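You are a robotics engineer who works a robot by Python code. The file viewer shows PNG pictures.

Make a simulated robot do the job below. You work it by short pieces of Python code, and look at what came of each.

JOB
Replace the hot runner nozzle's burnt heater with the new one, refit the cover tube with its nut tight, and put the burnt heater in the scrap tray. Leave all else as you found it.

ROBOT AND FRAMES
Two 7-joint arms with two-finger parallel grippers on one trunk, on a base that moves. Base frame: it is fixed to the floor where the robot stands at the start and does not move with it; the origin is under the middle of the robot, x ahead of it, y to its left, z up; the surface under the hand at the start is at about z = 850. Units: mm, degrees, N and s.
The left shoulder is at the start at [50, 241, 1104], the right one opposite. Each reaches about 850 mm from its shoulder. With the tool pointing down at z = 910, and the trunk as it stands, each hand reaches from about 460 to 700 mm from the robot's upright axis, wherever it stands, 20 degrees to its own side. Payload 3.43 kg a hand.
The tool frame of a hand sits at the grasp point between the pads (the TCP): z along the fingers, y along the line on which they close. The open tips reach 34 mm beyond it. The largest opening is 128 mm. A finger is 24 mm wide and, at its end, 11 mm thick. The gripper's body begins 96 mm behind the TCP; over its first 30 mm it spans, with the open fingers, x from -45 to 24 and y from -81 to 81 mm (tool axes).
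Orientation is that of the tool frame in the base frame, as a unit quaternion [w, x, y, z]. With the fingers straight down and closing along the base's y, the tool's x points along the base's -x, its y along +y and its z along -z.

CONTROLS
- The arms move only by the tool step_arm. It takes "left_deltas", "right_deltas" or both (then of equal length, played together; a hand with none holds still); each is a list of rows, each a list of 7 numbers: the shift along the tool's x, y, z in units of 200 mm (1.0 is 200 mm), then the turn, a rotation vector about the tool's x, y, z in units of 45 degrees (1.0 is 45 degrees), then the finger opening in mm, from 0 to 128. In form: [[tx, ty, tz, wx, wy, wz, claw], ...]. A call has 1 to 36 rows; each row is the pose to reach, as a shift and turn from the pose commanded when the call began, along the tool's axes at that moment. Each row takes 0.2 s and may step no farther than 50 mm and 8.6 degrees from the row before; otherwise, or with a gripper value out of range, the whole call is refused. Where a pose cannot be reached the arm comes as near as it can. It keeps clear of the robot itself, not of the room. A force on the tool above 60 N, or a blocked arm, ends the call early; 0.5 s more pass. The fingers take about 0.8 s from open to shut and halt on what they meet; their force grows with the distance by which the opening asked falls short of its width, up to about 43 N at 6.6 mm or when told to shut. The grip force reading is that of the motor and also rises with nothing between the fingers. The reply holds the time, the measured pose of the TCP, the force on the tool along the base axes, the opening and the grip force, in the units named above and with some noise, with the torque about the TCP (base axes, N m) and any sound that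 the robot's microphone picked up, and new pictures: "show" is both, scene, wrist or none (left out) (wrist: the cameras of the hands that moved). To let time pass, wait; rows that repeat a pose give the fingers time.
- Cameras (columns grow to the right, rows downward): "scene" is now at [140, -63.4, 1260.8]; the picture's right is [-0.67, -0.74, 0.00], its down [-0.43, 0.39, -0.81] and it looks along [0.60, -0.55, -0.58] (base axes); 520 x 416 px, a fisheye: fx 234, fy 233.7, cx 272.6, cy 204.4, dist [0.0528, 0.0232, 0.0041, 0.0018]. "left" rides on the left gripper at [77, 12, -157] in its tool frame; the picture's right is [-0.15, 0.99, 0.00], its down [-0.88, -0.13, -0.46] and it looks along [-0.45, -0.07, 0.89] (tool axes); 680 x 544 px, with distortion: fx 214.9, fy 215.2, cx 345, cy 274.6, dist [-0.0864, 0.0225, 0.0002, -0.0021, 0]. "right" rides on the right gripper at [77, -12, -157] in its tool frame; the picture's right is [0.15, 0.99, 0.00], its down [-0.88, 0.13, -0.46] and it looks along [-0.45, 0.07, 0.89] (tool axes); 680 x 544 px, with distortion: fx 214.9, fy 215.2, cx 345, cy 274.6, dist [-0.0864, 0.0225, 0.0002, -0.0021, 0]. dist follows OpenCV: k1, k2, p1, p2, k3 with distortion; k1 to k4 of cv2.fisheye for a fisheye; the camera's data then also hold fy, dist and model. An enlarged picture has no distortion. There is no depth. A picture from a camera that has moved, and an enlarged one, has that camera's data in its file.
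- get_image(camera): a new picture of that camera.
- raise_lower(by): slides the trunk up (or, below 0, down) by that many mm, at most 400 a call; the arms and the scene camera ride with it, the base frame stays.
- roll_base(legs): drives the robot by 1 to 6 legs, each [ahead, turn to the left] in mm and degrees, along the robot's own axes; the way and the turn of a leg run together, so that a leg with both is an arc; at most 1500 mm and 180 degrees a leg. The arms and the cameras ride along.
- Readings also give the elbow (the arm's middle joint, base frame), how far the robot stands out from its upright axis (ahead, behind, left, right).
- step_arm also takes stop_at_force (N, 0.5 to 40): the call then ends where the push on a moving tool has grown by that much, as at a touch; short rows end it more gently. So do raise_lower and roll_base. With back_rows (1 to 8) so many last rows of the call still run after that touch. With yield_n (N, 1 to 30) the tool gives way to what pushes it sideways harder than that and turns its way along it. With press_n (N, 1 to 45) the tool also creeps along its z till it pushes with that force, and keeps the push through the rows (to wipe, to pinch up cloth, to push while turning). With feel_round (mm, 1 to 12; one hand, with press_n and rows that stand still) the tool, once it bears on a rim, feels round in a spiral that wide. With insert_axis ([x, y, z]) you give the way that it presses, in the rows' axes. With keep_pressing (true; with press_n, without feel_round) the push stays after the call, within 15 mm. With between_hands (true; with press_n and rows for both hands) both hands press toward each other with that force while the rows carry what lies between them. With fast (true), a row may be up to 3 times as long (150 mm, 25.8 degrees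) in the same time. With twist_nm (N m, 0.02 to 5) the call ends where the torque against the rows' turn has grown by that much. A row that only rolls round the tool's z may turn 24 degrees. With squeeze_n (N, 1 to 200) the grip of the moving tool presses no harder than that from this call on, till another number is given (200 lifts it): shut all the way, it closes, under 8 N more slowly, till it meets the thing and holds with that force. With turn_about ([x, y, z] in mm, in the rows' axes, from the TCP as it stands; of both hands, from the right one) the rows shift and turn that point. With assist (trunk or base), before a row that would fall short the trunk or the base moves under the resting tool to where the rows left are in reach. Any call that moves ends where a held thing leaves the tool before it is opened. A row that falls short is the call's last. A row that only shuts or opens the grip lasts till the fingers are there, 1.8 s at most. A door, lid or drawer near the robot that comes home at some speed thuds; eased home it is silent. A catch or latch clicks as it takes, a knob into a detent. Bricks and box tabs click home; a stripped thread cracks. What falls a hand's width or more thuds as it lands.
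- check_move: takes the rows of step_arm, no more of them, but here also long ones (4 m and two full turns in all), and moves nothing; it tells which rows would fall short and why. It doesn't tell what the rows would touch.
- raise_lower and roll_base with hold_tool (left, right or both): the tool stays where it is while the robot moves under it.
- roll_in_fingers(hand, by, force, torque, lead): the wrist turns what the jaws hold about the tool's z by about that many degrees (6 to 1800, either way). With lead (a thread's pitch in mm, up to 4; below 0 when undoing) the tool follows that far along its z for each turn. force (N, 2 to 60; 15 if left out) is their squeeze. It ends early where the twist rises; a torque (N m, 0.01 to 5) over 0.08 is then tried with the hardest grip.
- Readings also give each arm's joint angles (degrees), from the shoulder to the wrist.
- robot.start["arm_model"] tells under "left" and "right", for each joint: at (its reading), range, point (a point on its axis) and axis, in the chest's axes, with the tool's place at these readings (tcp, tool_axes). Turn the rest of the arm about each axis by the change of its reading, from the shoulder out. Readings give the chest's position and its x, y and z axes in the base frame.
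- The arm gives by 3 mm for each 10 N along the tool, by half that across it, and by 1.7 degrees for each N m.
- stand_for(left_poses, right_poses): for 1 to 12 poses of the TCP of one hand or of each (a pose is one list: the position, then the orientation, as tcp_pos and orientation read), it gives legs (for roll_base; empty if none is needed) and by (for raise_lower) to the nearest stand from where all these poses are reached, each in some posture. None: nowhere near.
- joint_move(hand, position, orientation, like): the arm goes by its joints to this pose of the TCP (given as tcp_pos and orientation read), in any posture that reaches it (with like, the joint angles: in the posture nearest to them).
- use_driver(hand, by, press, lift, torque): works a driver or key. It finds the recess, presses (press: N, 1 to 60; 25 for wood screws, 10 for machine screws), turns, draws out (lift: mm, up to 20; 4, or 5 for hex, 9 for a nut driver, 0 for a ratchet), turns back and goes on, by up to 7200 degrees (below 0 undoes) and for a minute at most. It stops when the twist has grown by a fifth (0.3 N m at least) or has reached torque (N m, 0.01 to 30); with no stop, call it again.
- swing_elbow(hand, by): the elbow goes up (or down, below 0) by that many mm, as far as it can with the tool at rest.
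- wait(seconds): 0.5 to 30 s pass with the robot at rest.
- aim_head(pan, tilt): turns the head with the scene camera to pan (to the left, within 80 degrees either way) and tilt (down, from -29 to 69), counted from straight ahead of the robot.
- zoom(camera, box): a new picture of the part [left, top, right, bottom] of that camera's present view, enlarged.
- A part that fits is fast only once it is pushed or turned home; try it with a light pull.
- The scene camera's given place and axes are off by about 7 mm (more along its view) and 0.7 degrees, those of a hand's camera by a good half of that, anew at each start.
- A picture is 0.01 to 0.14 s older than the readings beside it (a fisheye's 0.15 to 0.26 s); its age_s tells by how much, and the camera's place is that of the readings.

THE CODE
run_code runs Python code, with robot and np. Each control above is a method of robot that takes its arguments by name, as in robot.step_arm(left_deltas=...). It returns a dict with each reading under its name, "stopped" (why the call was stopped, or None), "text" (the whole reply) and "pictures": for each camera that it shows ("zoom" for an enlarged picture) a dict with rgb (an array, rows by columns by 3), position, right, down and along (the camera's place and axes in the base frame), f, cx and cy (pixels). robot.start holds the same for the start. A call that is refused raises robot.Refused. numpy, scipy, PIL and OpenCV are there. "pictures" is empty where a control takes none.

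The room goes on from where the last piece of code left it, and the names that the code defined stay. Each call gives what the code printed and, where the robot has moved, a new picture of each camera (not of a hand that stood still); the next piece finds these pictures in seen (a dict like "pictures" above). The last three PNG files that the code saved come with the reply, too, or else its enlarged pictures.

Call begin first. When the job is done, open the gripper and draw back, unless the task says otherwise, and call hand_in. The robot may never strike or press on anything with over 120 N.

Request:
begin()

```text
The code runs in /workdir/runs/start0.
time: 0.0
left_tcp_pos: [367.3, -62.7, 1112.2]
left_orientation: [0.0, -0.001, 1.0, 0.0]
left_contact_force: [0.5, 0.0, -0.8]
left_wrist_torque: [0.01, -0.05, 0.03]
left_width: 128.1
left_grip_force: 0.0
left_joint angles: [114.9, -1.3, -73.4, 76.8, -67.9, 109.8, -94.2]
left_elbow: [327.2, 215.5, 1239.0]
right_tcp_pos: [330.7, -385.1, 1088.4]
right_orientation: [0.0, 0.0, 1.0, 0.0]
right_contact_force: [-0.6, 0.3, 0.2]
right_wrist_torque: [0.0, 0.03, 0.03]
right_width: 127.9
right_grip_force: 0.0
right_joint angles: [-3.8, 113.9, 31.0, 109.4, -57.6, 104.8, -148.7]
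right_elbow: [78.9, -520.6, 1239.1]
trunk travel left (down, up): [-275.0, 126.0]
robot x, y, heading: [1.2, 0.9, -0.1]
stands out: [413.0, 280.0, 295.0, 592.0]
chest position: [-0.2, 1.2, 1103.2]
chest axes: [[1.0, 0.0, 0.0], [0.0, 1.0, 0.0], [0.0, 0.0, 1.0]]
head pan, tilt: [-42.1, 35.5]
at 0 s; pictures: scene, right, left
```

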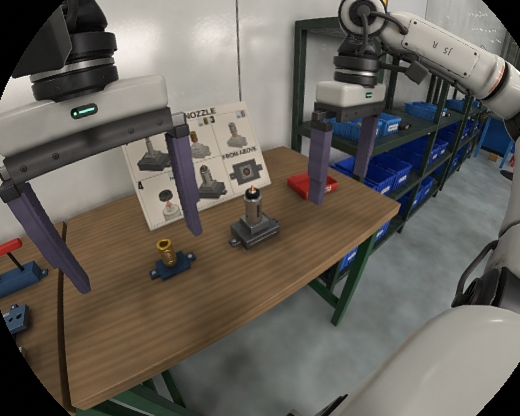

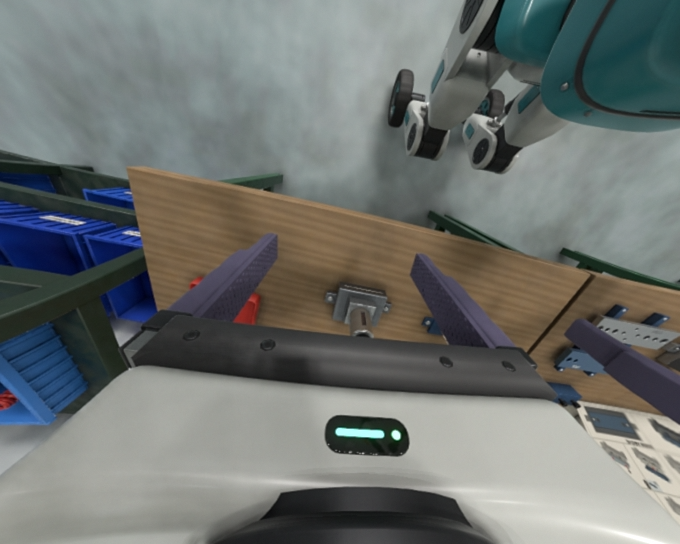

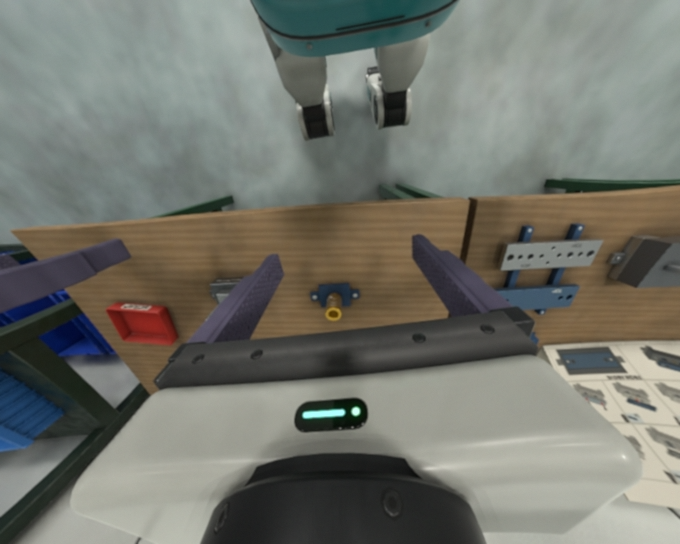

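```python
from PIL import Image
import cv2, json
def save(p,name): Image.fromarray(p['rgb']).save(name)
print({k:(v if k not in ('pictures','arm_model','text') else '') for k,v in robot.start.items()})
print(robot.start['arm_model'])
r=robot.zoom(camera='scene',box=[120,95,280,235]); save(r['pictures']['zoom'],'a.png')
print({k:v for k,v in r['pictures']['zoom'].items() if k!='rgb'})
r=robot.zoom(camera='scene',box=[215,175,295,255]); save(r['pictures']['zoom'],'b.png')
r=robot.zoom(camera='scene',box=[135,220,215,300]); save(r['pictures']['zoom'],'c.png')
```

```text
{'stopped': None, 'text': '', 'time': 0.0, 'left_tcp_pos': [367.3, -62.7, 1112.2], 'left_orientation': [0.0, -0.001, 1.0, 0.0], 'left_contact_force': [0.5, 0.0, -0.8], 'left_wrist_torque': [0.01, -0.05, 0.03], 'left_width': 128.1, 'left_grip_force': 0.0, 'left_joint angles': [114.9, -1.3, -73.4, 76.8, -67.9, 109.8, -94.2], 'left_elbow': [327.2, 215.5, 1239.0], 'right_tcp_pos': [330.7, -385.1, 1088.4], 'right_orientation': [0.0, 0.0, 1.0, 0.0], 'right_contact_force': [-0.6, 0.3, 0.2], 'right_wrist_torque': [0.0, 0.03, 0.03], 'right_width': 127.9, 'right_grip_force': 0.0, 'right_joint angles': [-3.8, 113.9, 31.0, 109.4, -57.6, 104.8, -148.7], 'right_elbow': [78.9, -520.6, 1239.1], 'trunk travel left (down, up)': [-275.0, 126.0], 'robot x, y, heading': [1.2, 0.9, -0.1], 'stands out': [413.0, 280.0, 295.0, 592.0], 'chest position': [-0.2, 1.2, 1103.2], 'chest axes': [[1.0, 0.0, 0.0], [0.0, 1.0, 0.0], [0.0, 0.0, 1.0]], 'head pan, tilt': [-42.1, 35.5], 'pictures': '', 'arm_model': ''}
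{'left': {'at': [114.94, -1.31, -73.39, 76.82, -67.93, 109.81, -94.21], 'range': [[-66.0, 170.0], [-23.0, 147.0], [-147.0, 147.0], [2.0, 144.0], [-164.0, 164.0], [-115.0, 115.0], [-172.0, 172.0]], 'point': [[50.0, 176.7, 0.0], [50.0, 241.1, 0.0], [134.3, 239.0, 39.2], [328.2, 214.9, 135.7], [353.2, 128.8, 175.3], [367.5, -62.6, 244.6], [367.5, -62.6, 189.6]], 'axis': [[0.0, -1.0, 0.0], [-0.4216, 0.0, 0.9068], [-0.9065, 0.0229, -0.4215], [0.3981, -0.2857, -0.8717], [-0.07, 0.938, -0.3394], [0.9972, 0.0744, 0.0], [-0.0001, 0.0005, 1.0]], 'slides': [False, False, False, False, False, False, False], 'tcp': [367.5, -62.7, 8.6], 'tool_axes': [[-1.0, -0.001, -0.0001], [-0.001, 1.0, -0.0005], [0.0001, -0.0005, -1.0]]}, 'right': {'at': [-3.83, 113.9, 31.01, 109.4, -57.58, 104.77, -148.75], 'range': [[-66.0, 170.0], [-23.0, 147.0], [-147.0, 147.0], [2.0, 144.0], [-164.0, 164.0], [-115.0, 115.0], [-172.0, 172.0]], 'point': [[50.0, -176.8, 0.0], [50.0, -241.2, 0.0], [52.5, -326.2, 37.6], [76.1, -520.4, 133.6], [161.9, -488.2, 168.4], [330.7, -386.1, 220.5], [330.7, -386.1, 165.5]], 'axis': [[0.0, -1.0, 0.0], [-0.9978, 0.0, 0.0667], [0.027, -0.9142, 0.4043], [-0.4618, 0.3473, 0.8162], [0.8273, 0.5006, 0.255], [-0.5177, 0.8556, 0.0], [0.0002, 0.0001, -1.0]], 'slides': [False, False, False, False, False, False, False], 'tcp': [330.7, -386.1, -15.5], 'tool_axes': [[-1.0, 0.0013, -0.0002], [0.0013, 1.0, 0.0001], [0.0002, 0.0001, -1.0]]}}
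{'position': array([ 140. ,  -63.4, 1260.8]), 'right': array([-0.671 , -0.7415,  0.    ]), 'down': array([-0.4304,  0.3895, -0.8143]), 'along': array([ 0.6038, -0.5464, -0.5805]), 'f': 631.4, 'cx': 498.5, 'cy': 391.7, 'age_s': 0.181}
at 0 s; pictures: a.png, b.png, c.png
```

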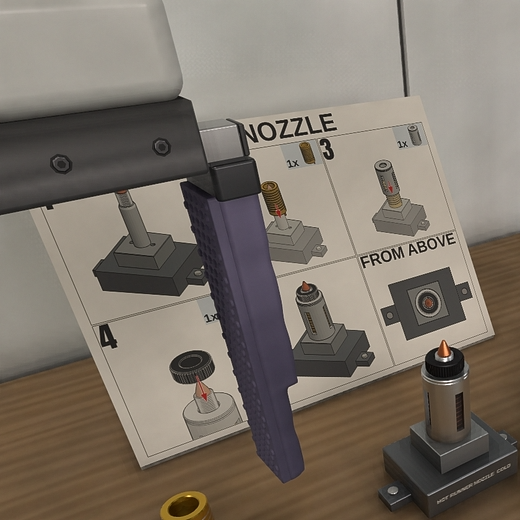

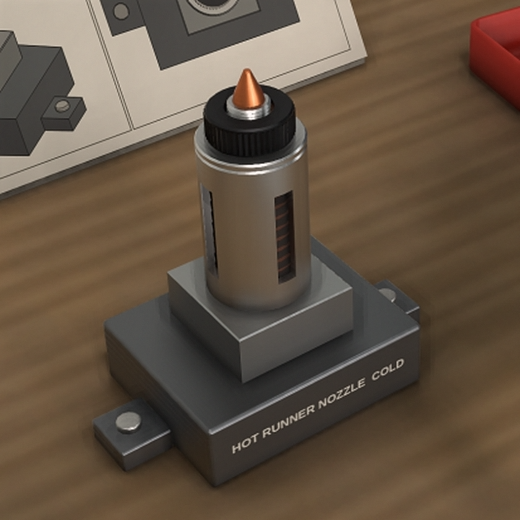

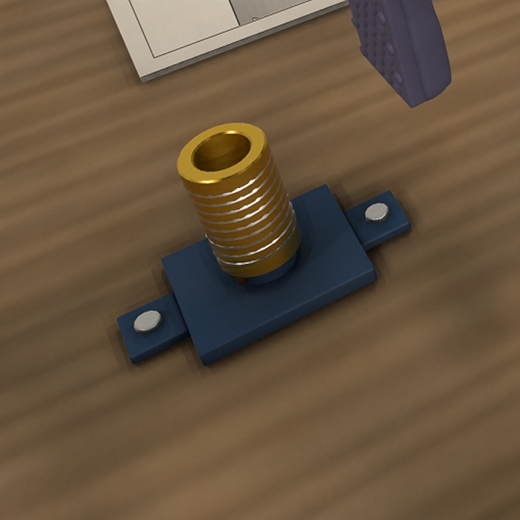

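```python
from scipy.spatial.transform import Rotation as Rot
S={'r':robot.start}
def q2R(q): return Rot.from_quat([q[1],q[2],q[3],q[0]]).as_matrix()
def R2q(R):
    q=Rot.from_matrix(R).as_quat(); return [q[3],q[0],q[1],q[2]]
def upd(r):
    if 'left_tcp_pos' in r: S['r']=r
    return r
def pose(h):
    r=S['r']; return np.array(r[h+'_tcp_pos'],float), q2R(r[h+'_orientation'])
W={'left':128,'right':128}
def mkrows(h,p=None,R=None,w=None,step=40,ang=7.5,n=None,hold=0):
    p0,R0=pose(h)
    if p is None: p=p0
    if R is None: R=R0
    if w is None: w=W[h]
    d=R0.T@(np.array(p,float)-p0); rv=np.degrees(Rot.from_matrix(R0.T@R).as_rotvec())
    if n is None: n=int(max(1,np.ceil(np.linalg.norm(d)/step),np.ceil(np.linalg.norm(rv)/ang)))
    rows=[list(d*(i/n)/200)+list(rv*(i/n)/45)+[w] for i in range(1,n+1)]
    rows+= [rows[-1]]*hold
    return [[float(x) for x in r] for r in rows]
def brief(r,h):
    print(h,'t',r.get('time'),'pos',r[h+'_tcp_pos'],'q',r[h+'_orientation'],'F',r[h+'_contact_force'],'T',r[h+'_wrist_torque'],'w',r[h+'_width'],'g',r[h+'_grip_force'],'J',r[h+'_joint angles'],'stopped',r['stopped'])
def move(h,p=None,R=None,w=None,step=40,ang=7.5,n=None,hold=0,quiet=False,**kw):
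    rows=mkrows(h,p,R,w,step,ang,n,hold)
    if w is not None: W[h]=w
    r=upd(robot.step_arm(**{h+'_deltas':rows},**kw))
    if not quiet: brief(r,h)
    return r
def Rdown(yaw=0):
    return Rot.from_euler('z',yaw,degrees=True).as_matrix()@np.diag([-1.,1,-1])
r=move('left',[367,130,1130])
r=robot.zoom(camera='scene',box=[115,95,280,235]); save(r['pictures']['zoom'],'a.png')
r=robot.zoom(camera='scene',box=[115,105,205,195]); save(r['pictures']['zoom'],'b.png')
r=robot.zoom(camera='scene',box=[165,95,255,185]); save(r['pictures']['zoom'],'c.png')
```

```text
left t 1.5 pos [366.2, 128.3, 1130.4] q [0.0, 0.0, 1.0, -0.002] F [0.2, -0.5, 0.6] T [0.03, -0.02, 0.01] w 128.1 g 0.1 J [128.4, 33.3, -88.3, 99.0, -53.6, 105.9, -108.5] stopped None
at 2 s; pictures: scene, left, a.png, b.png, c.png
```

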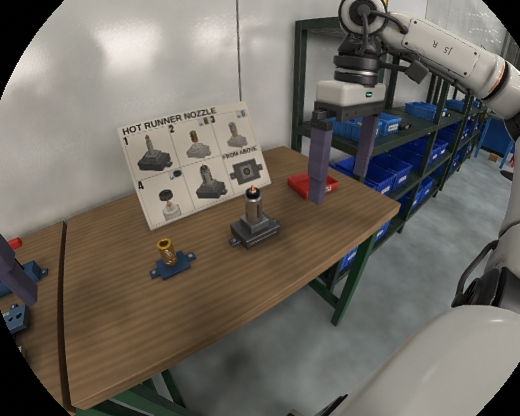

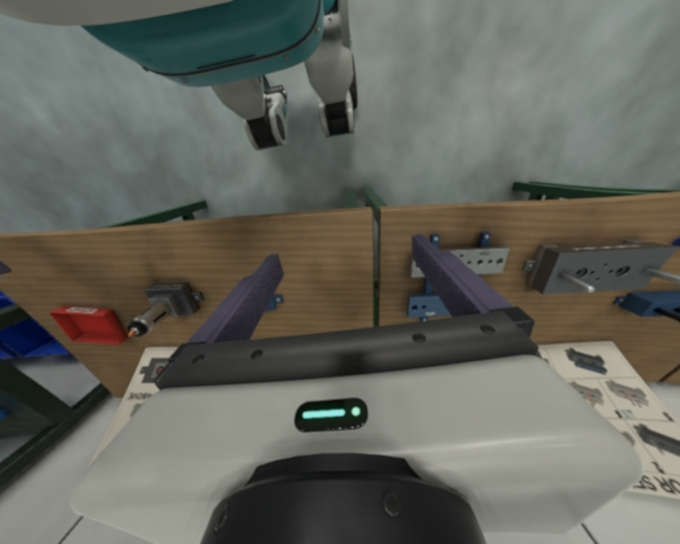

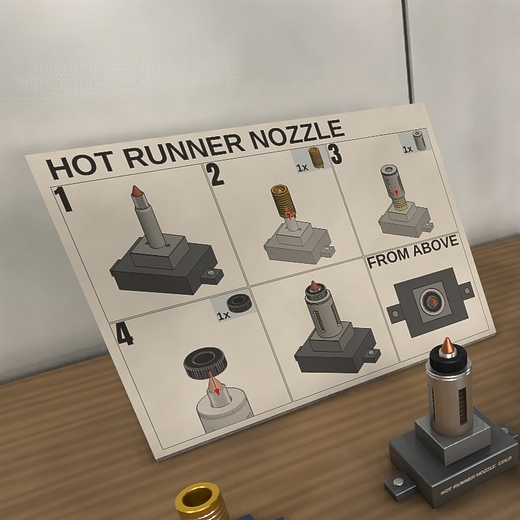

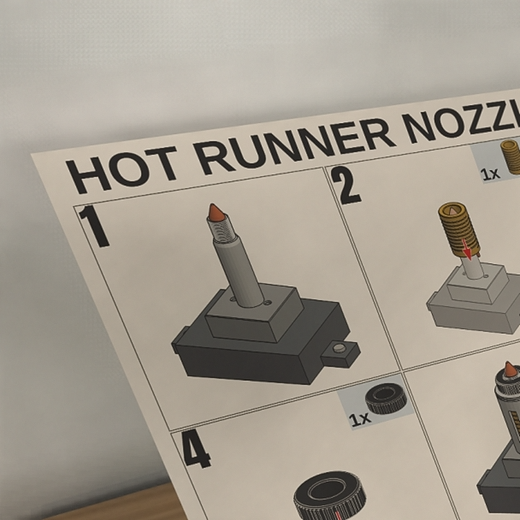

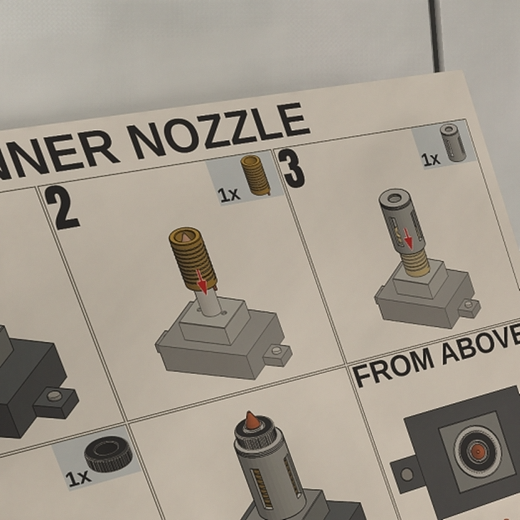

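```python
r=robot.zoom(camera='scene',box=[133,130,178,175]); save(r['pictures']['zoom'],'a.png')
r=robot.zoom(camera='scene',box=[180,113,225,163]); save(r['pictures']['zoom'],'b.png')
r=robot.zoom(camera='scene',box=[148,235,193,280]); save(r['pictures']['zoom'],'c.png')
```

```text
at 2 s; pictures: a.png, b.png, c.png
```

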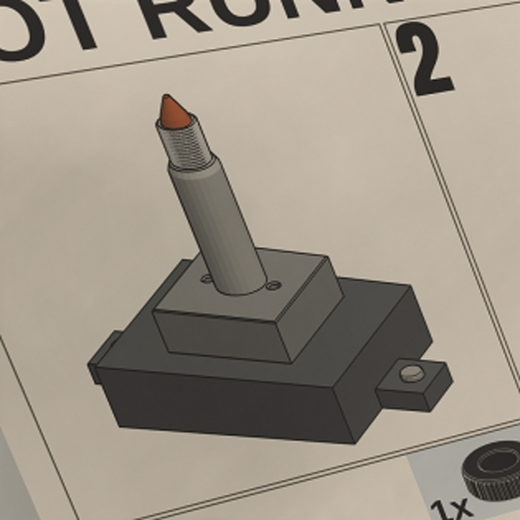

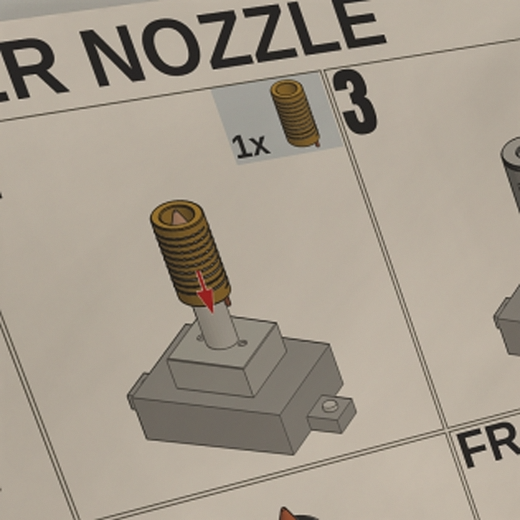

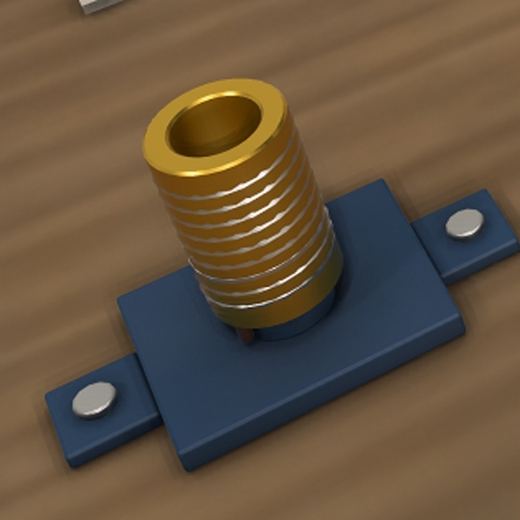

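```python
def ray(p,u,v):
    if 'dist' in p and p['dist'] is not None:
        K=np.array([[p['f'],0,p['cx']],[0,p.get('fy',p['f']),p['cy']],[0,0,1.]])
        pts=np.array([[[u,v]]],float)
        if 'fish' in str(p.get('model','')):
            x,y=cv2.fisheye.undistortPoints(pts,K,np.array(p['dist'],float))[0,0]
        else:
            x,y=cv2.undistortPointsIter(pts,K,np.array(p['dist'],float),None,None,(3,100,1e-9))[0,0]
    else:
        x,y=(u-p['cx'])/p['f'],(v-p['cy'])/p['f']
    d=x*np.array(p['right'])+y*np.array(p['down'])+np.array(p['along'])
    return np.array(p['position'],float), d/np.linalg.norm(d)
def proj(p,X):
    X=np.atleast_2d(np.array(X,float))-p['position']
    C=np.stack([X@p['right'],X@p['down'],X@p['along']],1)
    K=np.array([[p['f'],0,p['cx']],[0,p.get('fy',p['f']),p['cy']],[0,0,1.]])
    if 'dist' in p and p['dist'] is not None:
        if 'fish' in str(p.get('model','')):
            return cv2.fisheye.projectPoints(C[None],np.zeros(3),np.zeros(3),K,np.array(p['dist'],float))[0].reshape(-1,2)
        return cv2.projectPoints(C,np.zeros(3),np.zeros(3),K,np.array(p['dist'],float))[0].reshape(-1,2)
    return C[:,:2]/C[:,2:]*p['f']+[p['cx'],p['cy']]
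def onz(p,u,v,z):
    o,d=ray(p,u,v); return o+d*(z-o[2])/d[2]
def tri(rays):
    A=np.zeros((3,3));b=np.zeros(3)
    for o,d in rays:
        M=np.eye(3)-np.outer(d,d);A+=M;b+=M@o
    X=np.linalg.solve(A,b)
    return X,[round(float(np.linalg.norm(np.cross(X-o,d))),2) for o,d in rays]
np.set_printoptions(precision=2,suppress=True)
P0=robot.start['pictures']; 
print({k:v for k,v in P0['scene'].items() if k!='rgb'})
print('tip',tri([ray(P0['scene'],253,186),ray(seen['left'],129,336)]))
print('heater top',tri([ray(P0['scene'],165,244),ray(P0['left'],333,313)]))
for n,(u,v) in dict(tray=(313,185),corner=(398,201),edge=(70,411),board1=(150,229),board2=(270,180),ear1=(234,241),ear2=(275,221),e3=(154,271),e4=(191,254)).items(): print(n,onz(P0['scene'],u,v,850))
r=robot.zoom(camera='left',box=[100,260,220,360]); save(r['pictures']['zoom'],'a.png')
r=robot.zoom(camera='right',box=[310,260,410,360]); save(r['pictures']['zoom'],'b.png')
r=robot.zoom(camera='scene',box=[280,160,350,220]); save(r['pictures']['zoom'],'c.png')
```

```text
{'position': array([ 140. ,  -63.4, 1260.8]), 'right': array([-0.67, -0.74,  0.  ]), 'down': array([-0.43,  0.39, -0.81]), 'along': array([ 0.6 , -0.55, -0.58]), 'f': 234.0, 'cx': 272.6, 'cy': 204.4, 'fy': 233.7, 'dist': array([0.05, 0.02, 0.  , 0.  ]), 'model': 'fisheye', 'age_s': 0.181}
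tip (array([ 522.84, -347.42,  977.28]), [0.99, 0.99])
heater top (array([ 564.95, -117.45,  899.11]), [0.77, 0.77])
tray [ 559.34 -631.57  850.  ]
corner [ 299.2  -775.69  850.  ]
edge [357.69 185.99 850.  ]
board1 [ 711.04 -112.24  850.  ]
board2 [ 684.47 -543.64  850.  ]
ear1 [ 514.82 -271.95  850.  ]
ear2 [ 504.39 -402.06  850.  ]
e3 [554.32 -68.09 850.  ]
e4 [ 546.3  -165.09  850.  ]
at 2 s; pictures: a.png, b.png, c.png
```

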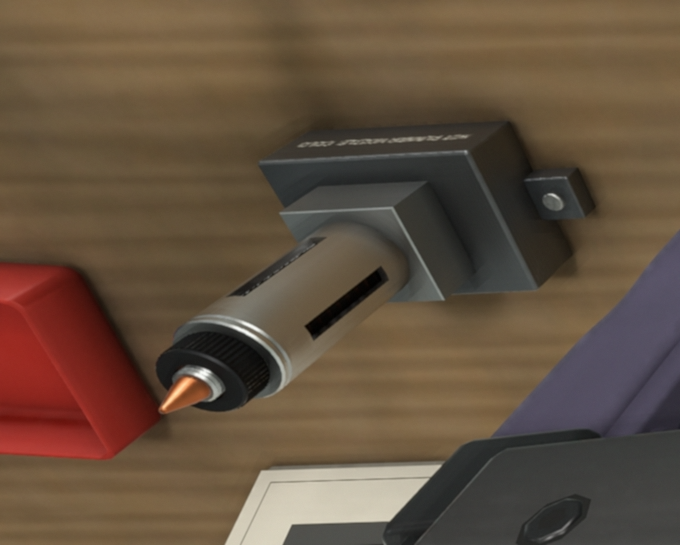

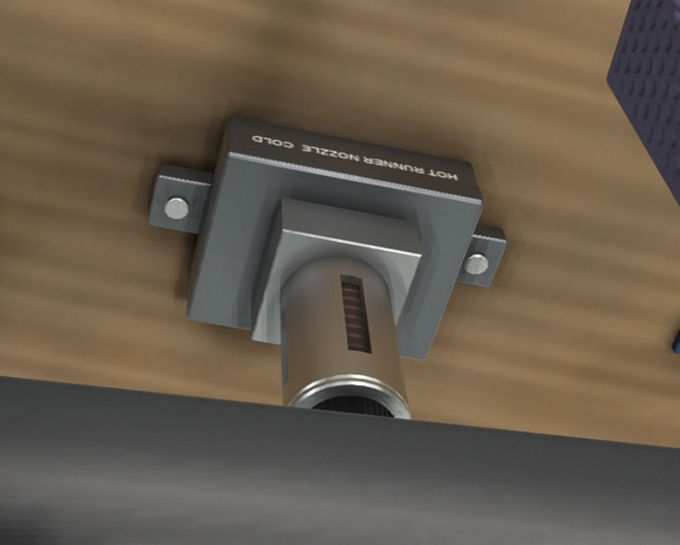

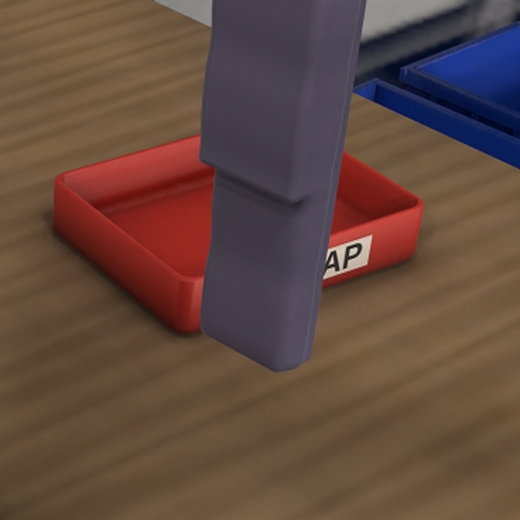

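```python
r=move('right',[500,-347,1060],Rdown(0),hold=2)
def zm(cam,X,half,name=None):
    p=robot.get_image(camera=cam)['pictures'][cam]
    u,v=proj(p,X)[0]
    H,Wd=p['rgb'].shape[:2]
    hh=half*H/Wd if cam!='scene' else half
    box=[int(round(u-half)),int(round(v-hh)),int(round(u+half)),int(round(v+hh))]
    z=robot.zoom(camera=cam,box=box)['pictures']['zoom']
    if name: save(z,name)
    return z
z1=zm('right',[520,-347,910],70,'a.png')
print({k:v for k,v in z1.items() if k!='rgb'})
```

```text
right t 3.1 pos [499.2, -344.5, 1060.5] q [-0.001, 0.0, 1.0, 0.0] F [-0.7, -0.7, -0.3] T [0.02, 0.0, 0.0] w 127.9 g 0.0 J [-40.7, 137.5, 45.6, 77.5, -55.6, 92.0, -158.3] stopped None
{'position': array([ 422.2, -357.2, 1216.6]), 'right': array([-0.14,  0.99, -0.  ]), 'down': array([0.88, 0.13, 0.45]), 'along': array([ 0.45,  0.06, -0.89]), 'f': 1019.4, 'cx': 353.6, 'cy': 441.4, 'age_s': 0.04}
at 3 s; pictures: scene, right, a.png
```

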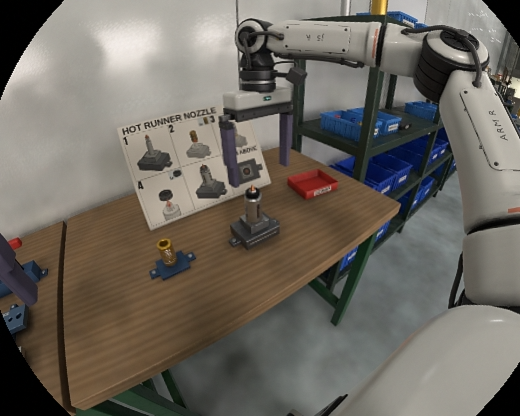

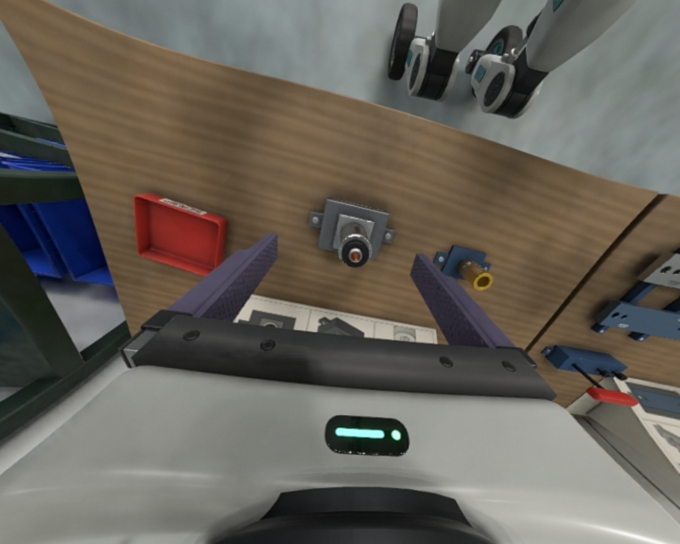

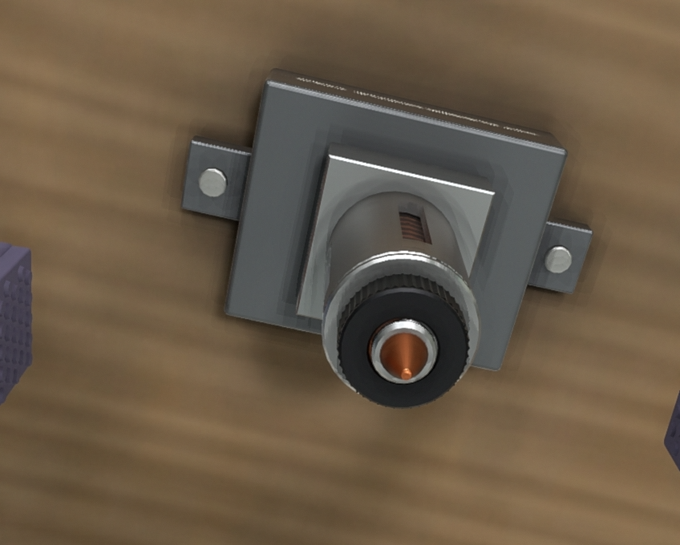

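```python
V=[]
def view(X,half,name,cam='right'):
    z=zm(cam,X,half,name); r=upd(robot.wait(seconds=0.5))
    z=dict(z); z['tp'],z['tR']=pose(cam); V.append(z); return z
z1=dict(z1); z1['tp'],z1['tR']=pose('right'); V.append(z1)
move('right',[520,-347,1040],Rdown(-90),hold=3)
view([520,-347,910],70,'a.png')
move('right',[520,-347,1040],Rdown(-180),hold=3)
view([520,-347,910],70,'b.png')
move('right',[520,-347,1040],Rdown(-270),hold=3)
view([520,-347,910],70,'c.png')
for z in V: print(z['tp'],z['tR'].T@(z['position']-z['tp']),z['tR'].T@z['along'],z['tR'].T@z['right'])
```

```text
right t 6.3 pos [519.6, -350.5, 1039.4] q [0.0, 0.706, 0.708, 0.001] F [0.3, 0.0, -0.2] T [-0.02, -0.01, 0.0] w 127.9 g 0.1 J [-42.5, 141.0, 40.0, 73.5, -52.2, 87.3, -72.6] stopped None
right t 10.1 pos [520.6, -347.4, 1039.9] q [0.002, 1.0, -0.001, 0.001] F [0.3, 0.3, -0.7] T [-0.03, 0.02, -0.01] w 127.9 g 0.1 J [-44.0, 140.3, 43.1, 73.5, -54.2, 88.5, 19.0] stopped None
right t 13.7 pos [520.4, -347.2, 1039.5] q [0.0, -0.705, 0.709, -0.001] F [0.0, 0.6, -0.2] T [0.0, 0.02, 0.02] w 127.9 g 0.0 J [-43.0, 141.1, 41.0, 73.4, -52.6, 87.6, 108.4] stopped None
[ 499.2 -344.5 1060.5] [  77.31  -12.7  -155.95] [-0.45  0.06  0.89] [0.14 0.99 0.  ]
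[ 519.6 -350.5 1039.5] [  76.95   -9.66 -158.01] [-0.45  0.07  0.89] [0.14 0.99 0.  ]
[ 520.7 -347.3 1039.9] [  79.59  -11.15 -155.86] [-0.45  0.07  0.89] [ 0.14  0.99 -0.  ]
[ 520.4 -347.1 1039.4] [  78.09  -12.84 -156.17] [-0.45  0.07  0.89] [ 0.14  0.99 -0.  ]
at 14 s; pictures: scene, right, a.png, b.png, c.png
```

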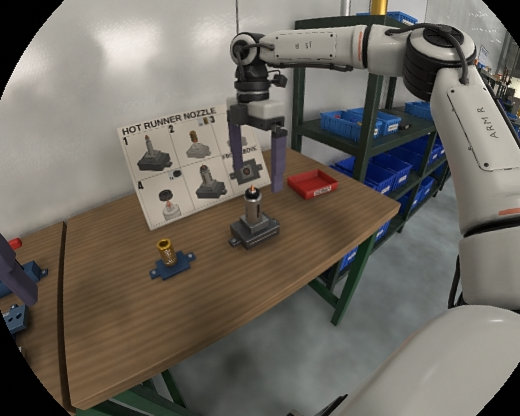

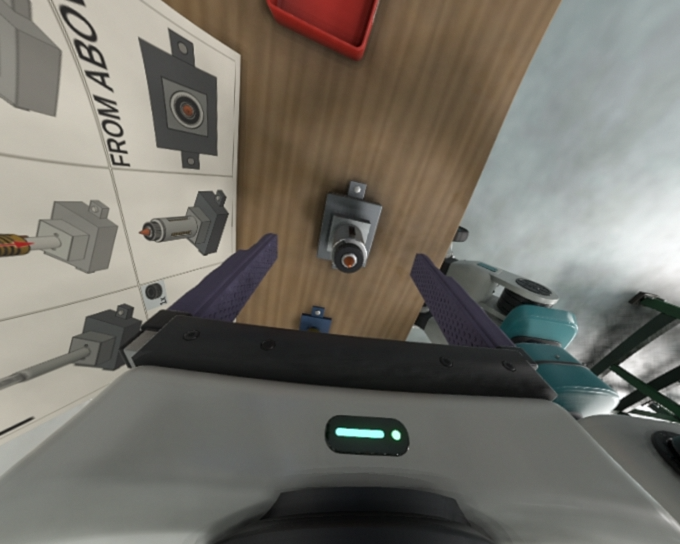

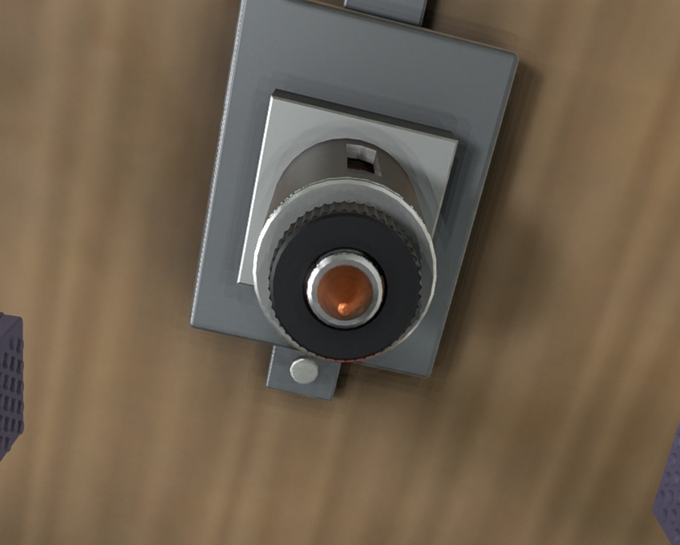

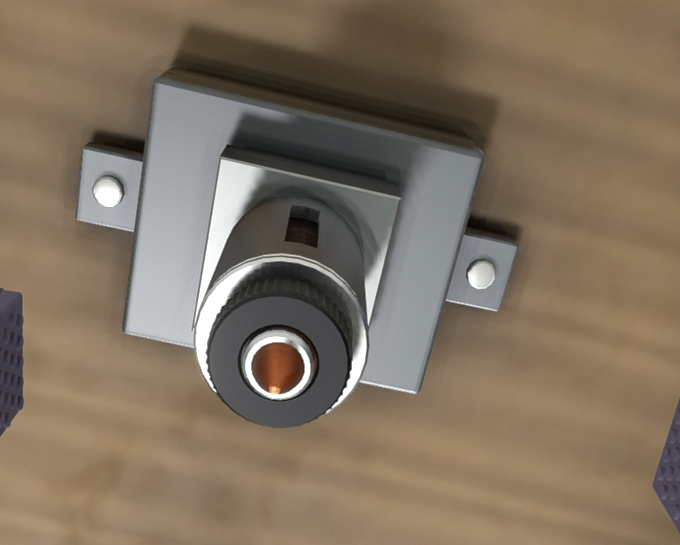

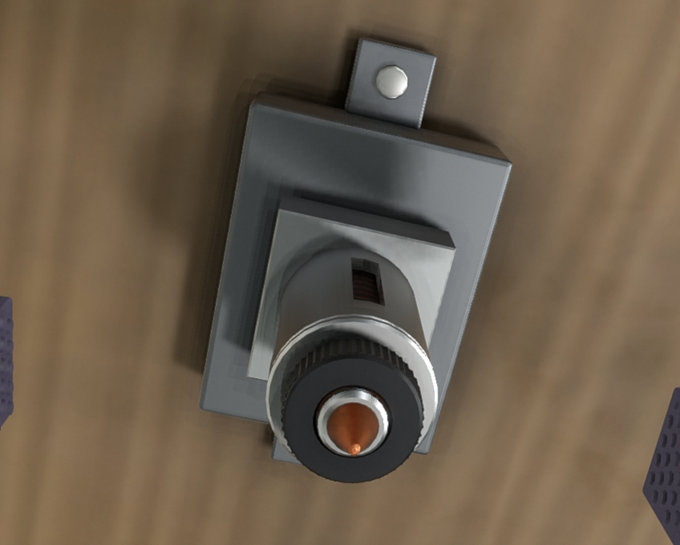

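```python
for i in range(6):
    r=robot.get_image(camera='right'); p=r['pictures']['right']
    print(list(r.keys()) if i==0 else '',p['position'],np.round(p['along'],4).tolist(),np.round(p['right'],4).tolist())
    r=upd(robot.wait(seconds=0.5)); print('   ',r['right_tcp_pos'],r['right_orientation'],r['chest position'],r['robot x, y, heading'])
    tp,tR=pose('right'); print('     ',tR.T@(p['position']-tp))
print(r['text'])
```

```text
['stopped', 'text', 'taken', 'pictures'] [ 533.  -424.9 1195.6] [-0.0657, 0.4507, -0.8903] [-0.9897, -0.1433, 0.0005]
    [520.4, -347.1, 1039.4] [0.0, -0.706, 0.708, -0.001] [0.4, 0.5, 1102.0] [1.2, 0.9, -0.1]
      [  77.98  -13.04 -156.07]
 [ 533.  -424.9 1195.6] [-0.0658, 0.4506, -0.8903] [-0.9896, -0.1435, 0.0006]
    [520.4, -347.1, 1039.4] [0.0, -0.706, 0.708, -0.001] [0.4, 0.5, 1102.0] [1.2, 0.9, -0.1]
      [  77.98  -13.04 -156.07]
 [ 533.  -424.9 1195.6] [-0.0657, 0.4507, -0.8903] [-0.9896, -0.1434, 0.0005]
    [520.4, -347.1, 1039.4] [0.0, -0.706, 0.708, -0.001] [0.4, 0.5, 1102.0] [1.2, 0.9, -0.1]
      [  77.98  -13.04 -156.07]
 [ 533.  -425.  1195.6] [-0.0657, 0.4507, -0.8903] [-0.9896, -0.1434, 0.0004]
    [520.4, -347.2, 1039.4] [0.0, -0.706, 0.708, -0.001] [0.4, 0.5, 1102.0] [1.2, 0.9, -0.1]
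      [  77.98  -13.04 -156.07]
 [ 533.  -425.  1195.6] [-0.0657, 0.4507, -0.8903] [-0.9896, -0.1434, 0.0005]
    [520.4, -347.1, 1039.4] [0.0, -0.706, 0.708, -0.001] [0.4, 0.5, 1102.0] [1.2, 0.9, -0.1]
      [  78.08  -13.04 -156.07]
 [ 533.  -425.  1195.6] [-0.0657, 0.4507, -0.8903] [-0.9896, -0.1434, 0.0005]
    [520.4, -347.1, 1039.4] [0.0, -0.706, 0.708, -0.001] [0.4, 0.5, 1102.0] [1.2, 0.9, -0.1]
      [  78.08  -13.04 -156.07]
time: 17.3
left_tcp_pos: [366.3, 128.2, 1130.4]
left_orientation: [0.0, -0.001, 1.0, 0.0]
left_contact_force: [-0.7, -0.3, 0.5]
left_mean force: [0.21, -0.07, -0.11]
left_wrist_torque: [0.01, 0.02, -0.04]
left_width: 128.1
left_grip_force: 0.0
left_joint angles: [128.3, 33.0, -88.3, 98.9, -53.6, 106.0, -108.3]
left_elbow: [261.7, 393.4, 1269.1]
right_tcp_pos: [520.4, -347.1, 1039.4]
right_orientation: [0.0, -0.706, 0.708, -0.001]
right_contact_force: [0.3, 0.2, -0.1]
right_mean force: [0.04, 0.53, 0.06]
right_wrist_torque: [0.03, 0.0, 0.03]
right_width: 127.9
right_grip_force: 0.0
right_joint angles: [-43.0, 141.1, 41.0, 73.4, -52.6, 87.6, 108.3]
right_elbow: [230.8, -424.7, 1276.9]
trunk travel left (down, up): [-275.0, 126.0]
robot x, y, heading: [1.2, 0.9, -0.1]
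stands out: [602.0, 280.0, 453.0, 497.0]
chest position: [0.4, 0.5, 1102.0]
chest axes: [[1.0, 0.0, 0.0], [0.0, 1.0, 0.0], [0.0, 0.0, 1.0]]
head pan, tilt: [-42.1, 35.5]
at 17 s; pictures: scene
```

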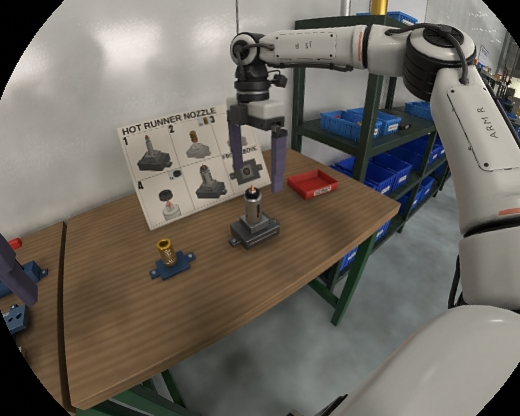

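```python
from scipy.optimize import least_squares
obs=[dict(A=(212,182),B=(558,259),tip=(406,375),hnm=(329,154),hnp=(494,193),hfm=(297,314),bnm=(266,83),bnp=(566,152),bfm=(226,315),bfp=(499,370)),
dict(A=(304,370),tip=(344,311),hnp=(272,96),hfp=(458,141),hnm=(238,283),bfp=(517,59),bnm=(191,325),bfm=(430,377)),
dict(B=(108,191),A=(481,274),tip=(276,390),hfp=(222,157),hfm=(399,198),bfp=(156,82),bfm=(483,155),bnp=(123,331),bnm=(419,393)),
dict(A=(391,81),tip=(355,450),hfm=(278,209),hnm=(455,249),hfp=(248,377),bfm=(251,104),bnm=(512,164),bfp=(201,408),bnp=(428,453))]
names=sorted(set(k for o in obs for k in o))
def corr(p,c):
    M=np.stack([p['right'],p['down'],p['along']],1)
    q=dict(p); q['position']=np.array(p['position'])+M@c[:3]
    M2=M@Rot.from_rotvec(np.radians(c[3:6])).as_matrix()
    q['right'],q['down'],q['along']=M2.T; return q
X0={n:tri([ray(V[i],*o[n]) for i,o in enumerate(obs) if n in o]) for n in names}
for n in names: print(n,X0[n])
def res(x):
    out=[]
    for i,o in enumerate(obs):
        q=corr(V[i],x[:6])
        for n,uv in o.items():
            j=names.index(n); out+=list(proj(q,x[6+3*j:9+3*j])[0]-uv)
    return np.r_[out,x[:3]/3,x[3:6]/0.4]
s=least_squares(res,np.r_[np.zeros(6),np.concatenate([X0[n][0] for n in names])])
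print(s.x[:6],np.sqrt(np.mean(s.fun**2)))
for j,n in enumerate(names): print(n,s.x[6+3*j:9+3*j])
print(s.fun)
```

```text
A (array([ 512.  , -396.63,  850.12]), [1.01, 2.0, 1.34, 1.66])
B (array([ 521.67, -267.8 ,  849.23]), [1.22, 1.22])
bfm (array([ 554.05, -385.84,  870.01]), [1.23, 2.43, 1.57, 1.69])
bfp (array([ 560.88, -284.55,  869.77]), [1.39, 2.63, 1.5, 1.77])
bnm (array([ 472.63, -380.01,  869.58]), [1.1, 1.98, 1.81, 2.11])
bnp (array([ 479.45, -278.44,  868.45]), [1.27, 1.44, 1.53])
hfm (array([ 540.95, -360.74,  892.28]), [1.32, 1.39, 0.84])
hfp (array([ 545.72, -307.97,  893.08]), [2.46, 1.61, 2.38])
hnm (array([ 487.88, -356.41,  892.52]), [0.83, 2.13, 1.58])
hnp (array([ 493.24, -302.43,  888.9 ]), [0.95, 0.95])
tip (array([ 516.62, -332.42,  992.08]), [1.42, 2.04, 1.6, 1.87])
[-3.78 -2.05 -1.48 -0.66  0.61 -1.09] 0.8306124720722408
A [ 513.17 -395.86  857.68]
B [ 520.11 -268.95  857.2 ]
bfm [ 554.36 -384.45  876.53]
bfp [ 558.95 -284.59  876.72]
bnm [ 473.97 -380.42  875.98]
bnp [ 479.23 -279.98  874.89]
hfm [ 541.69 -359.86  897.17]
hfp [ 544.5  -307.28  897.66]
hnm [ 488.55 -357.41  897.6 ]
hnp [ 491.68 -304.39  896.25]
tip [ 516.36 -332.32  993.2 ]
[ 0.91  0.68  0.32  0.04  0.55  0.41  0.5   1.43  0.38 -0.27  0.52  0.03
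  0.69 -0.14  1.31 -0.3   0.59  0.85 -0.39  0.61 -0.35 -0.31  0.02 -0.49
  0.26  0.31 -1.21  0.79 -0.58 -0.6  -1.69  0.01 -0.36  0.78 -1.58 -0.15
  0.29 -0.02  0.88 -0.28  0.32  0.84 -1.75  0.19  1.06 -0.64 -0.02 -1.01
  0.72 -0.78  1.03  0.86 -0.64  0.1   0.65 -0.22 -0.45 -0.77  0.71  0.58
  0.82 -1.05 -1.46 -0.93  0.13  0.12 -0.55 -0.58 -0.18  0.58 -1.44 -0.4
 -1.26 -0.68 -0.49 -1.66  1.53 -2.72]
at 17 s; pictures: none, as the robot has not moved
```

```python
def view(X,half,name,cam='right'):
    upd(robot.wait(seconds=0.7)); z=zm(cam,X,half,name)
    z=dict(z); z['tp'],z['tR']=pose(cam); V.append(z); print(len(V)-1,z['tp'],z['tR'].T@(z['position']-z['tp'])); return z
move('right',[480,-210,1040],Rdown(-90),hold=2)
view([516,-332,920],60,'a.png')
view([555,-113,890],40,'b.png')
move('right',[480,-180,1000],Rdown(-20),hold=2)
view([555,-113,890],45,'c.png')
```

```text
right t 19.3 pos [506.8, -302.0, 1039.3] q [-0.003, -0.254, 0.967, 0.001] F [-0.7, -0.3, -0.5] T [-0.02, 0.04, -0.03] w 127.9 g 0.1 J [-37.9, 146.8, 34.8, 79.9, -45.3, 82.4, 172.8] stopped None
4 [ 506.9 -302.  1039.1] [  77.18  -12.05 -158.34]
5 [ 506.9 -302.1 1039.1] [  77.18  -12.05 -158.24]
right t 20.9 pos [506.7, -302.0, 1039.0] q [0.0, -0.255, 0.967, 0.002] F [0.2, 0.5, -0.9] T [-0.01, -0.04, 0.0] w 127.9 g 0.2 J [-37.8, 146.4, 34.9, 80.2, -45.4, 82.2, 172.5] stopped None
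6 [ 506.6 -302.3 1039.1] [  77.28  -11.96 -157.03]
at 22 s; pictures: scene, right, a.png, b.png, c.png
```

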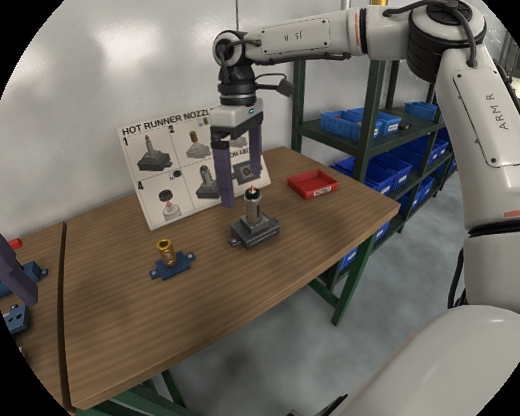

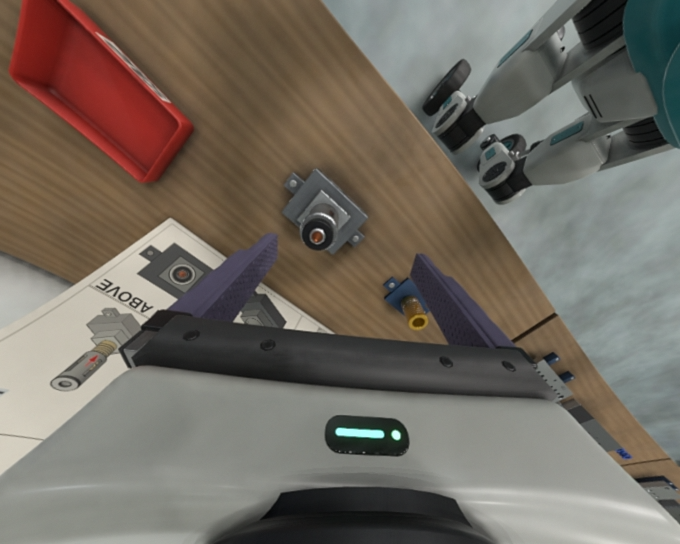

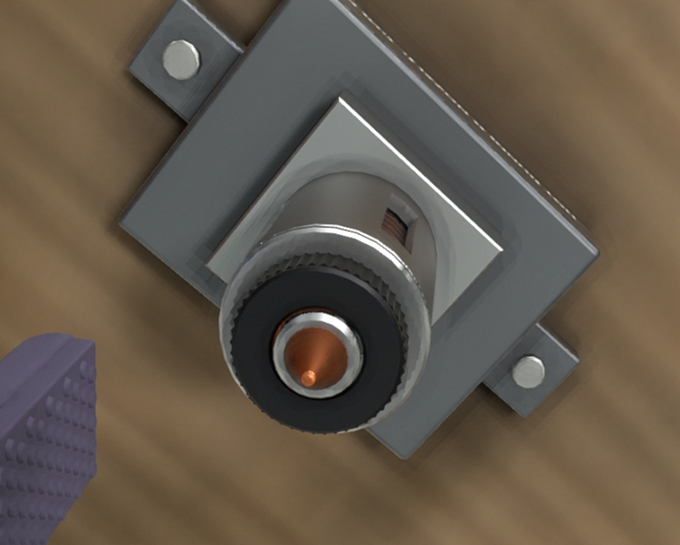

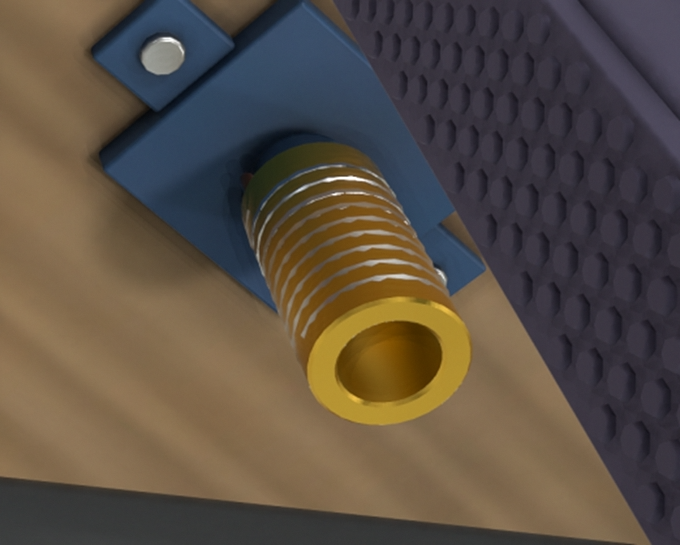

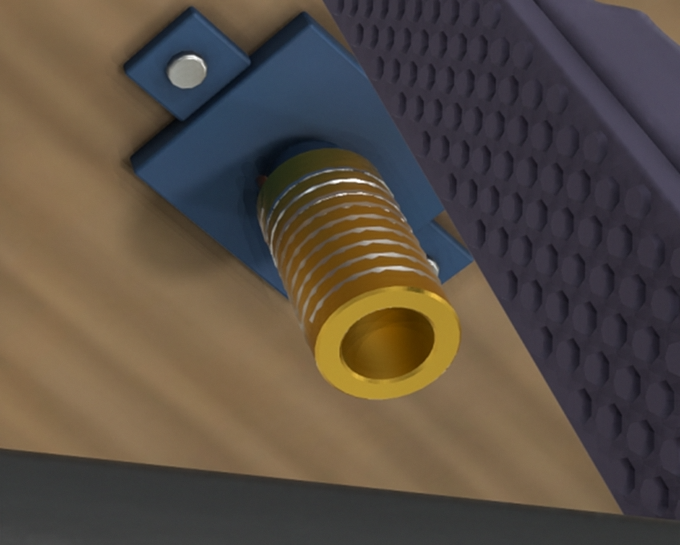

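```python
def yawof(h):
    p,R=pose(h); return np.degrees(np.arctan2(-R[0,1],R[1,1]))
def go(h,p=None,yaw=None,w=None,step=40,ang=15,n=None,hold=0,quiet=False,**kw):
    # fingers down; turn direction chosen by the last joint's range
    p0,R0=pose(h); y0=yawof(h)
    if p is None: p=p0
    if yaw is None: yaw=y0
    if w is None: w=W[h]
    j7=S['r'][h+'_joint angles'][6]; sg=-1 if h=='right' else 1
    dy=(yaw-y0+180)%360-180
    if abs(j7+sg*dy)>168 and abs(j7+sg*(dy-np.sign(dy)*360))<168 and abs(dy)>20: dy-=np.sign(dy)*360
    if abs(dy)>120:
        go(h,p0+(np.array(p)-p0)/2,y0+dy/2,w,step,ang,None,0,True,**kw)
        return go(h,p,yaw,w,step,ang,n,hold,quiet,**kw)
    return move(h,p,Rdown(y0+dy),w,step,7.5,n,hold,quiet,**kw)
r=upd(robot.raise_lower(by=70)); brief(r,'right')
go('right',[480,-300,1080],-270+30)
go('right',[480,-260,1060],-160)
go('right',[480,-210,1040],-90,hold=2)
view([516,-332,920],60,'a.png')
view([555,-113,890],40,'b.png')
go('right',[480,-180,1000],-20,hold=2)
view([555,-113,890],45,'c.png')
```

```text
right t 23.0 pos [506.3, -301.7, 1109.3] q [0.001, -0.255, 0.967, 0.004] F [-1.2, 0.0, -0.1] T [0.03, 0.02, 0.01] w 127.9 g 0.0 J [-37.5, 146.6, 34.2, 80.3, -45.0, 81.8, 172.3] stopped None
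right t 26.0 pos [481.4, -300.5, 1082.5] q [0.0, 0.866, -0.5, -0.002] F [0.1, -0.5, -0.4] T [0.03, -0.01, -0.02] w 127.9 g 0.1 J [-44.4, 135.0, 49.6, 90.4, -59.5, 86.0, 93.0] stopped None
right t 28.7 pos [480.9, -261.7, 1057.7] q [0.005, 0.985, 0.171, -0.002] F [-0.3, -0.9, 0.4] T [0.0, -0.01, 0.0] w 127.9 g 0.0 J [-53.2, 135.8, 59.7, 93.5, -65.2, 86.4, 21.8] stopped None
right t 31.2 pos [476.8, -208.1, 1039.2] q [0.002, 0.707, 0.708, 0.002] F [0.3, 0.6, 0.3] T [0.0, -0.03, 0.02] w 127.9 g 0.1 J [-58.0, 140.7, 64.3, 95.6, -66.4, 83.8, -40.6] stopped None
7 [ 476.8 -208.2 1039.3] [  77.87  -11.37 -158.03]
8 [ 476.8 -208.3 1039.3] [  78.19  -11.05 -157.94]
right t 35.2 pos [481.4, -181.2, 1001.6] q [0.001, 0.17, 0.985, 0.001] F [-0.2, 0.1, -0.8] T [-0.02, 0.01, -0.01] w 127.9 g 0.1 J [-62.5, 144.8, 63.6, 95.4, -68.3, 78.9, -107.6] stopped None
9 [ 481.4 -181.6 1001.5] [  78.16  -10.61 -156.3 ]
at 36 s; pictures: scene, right, left, a.png, b.png, c.png
```

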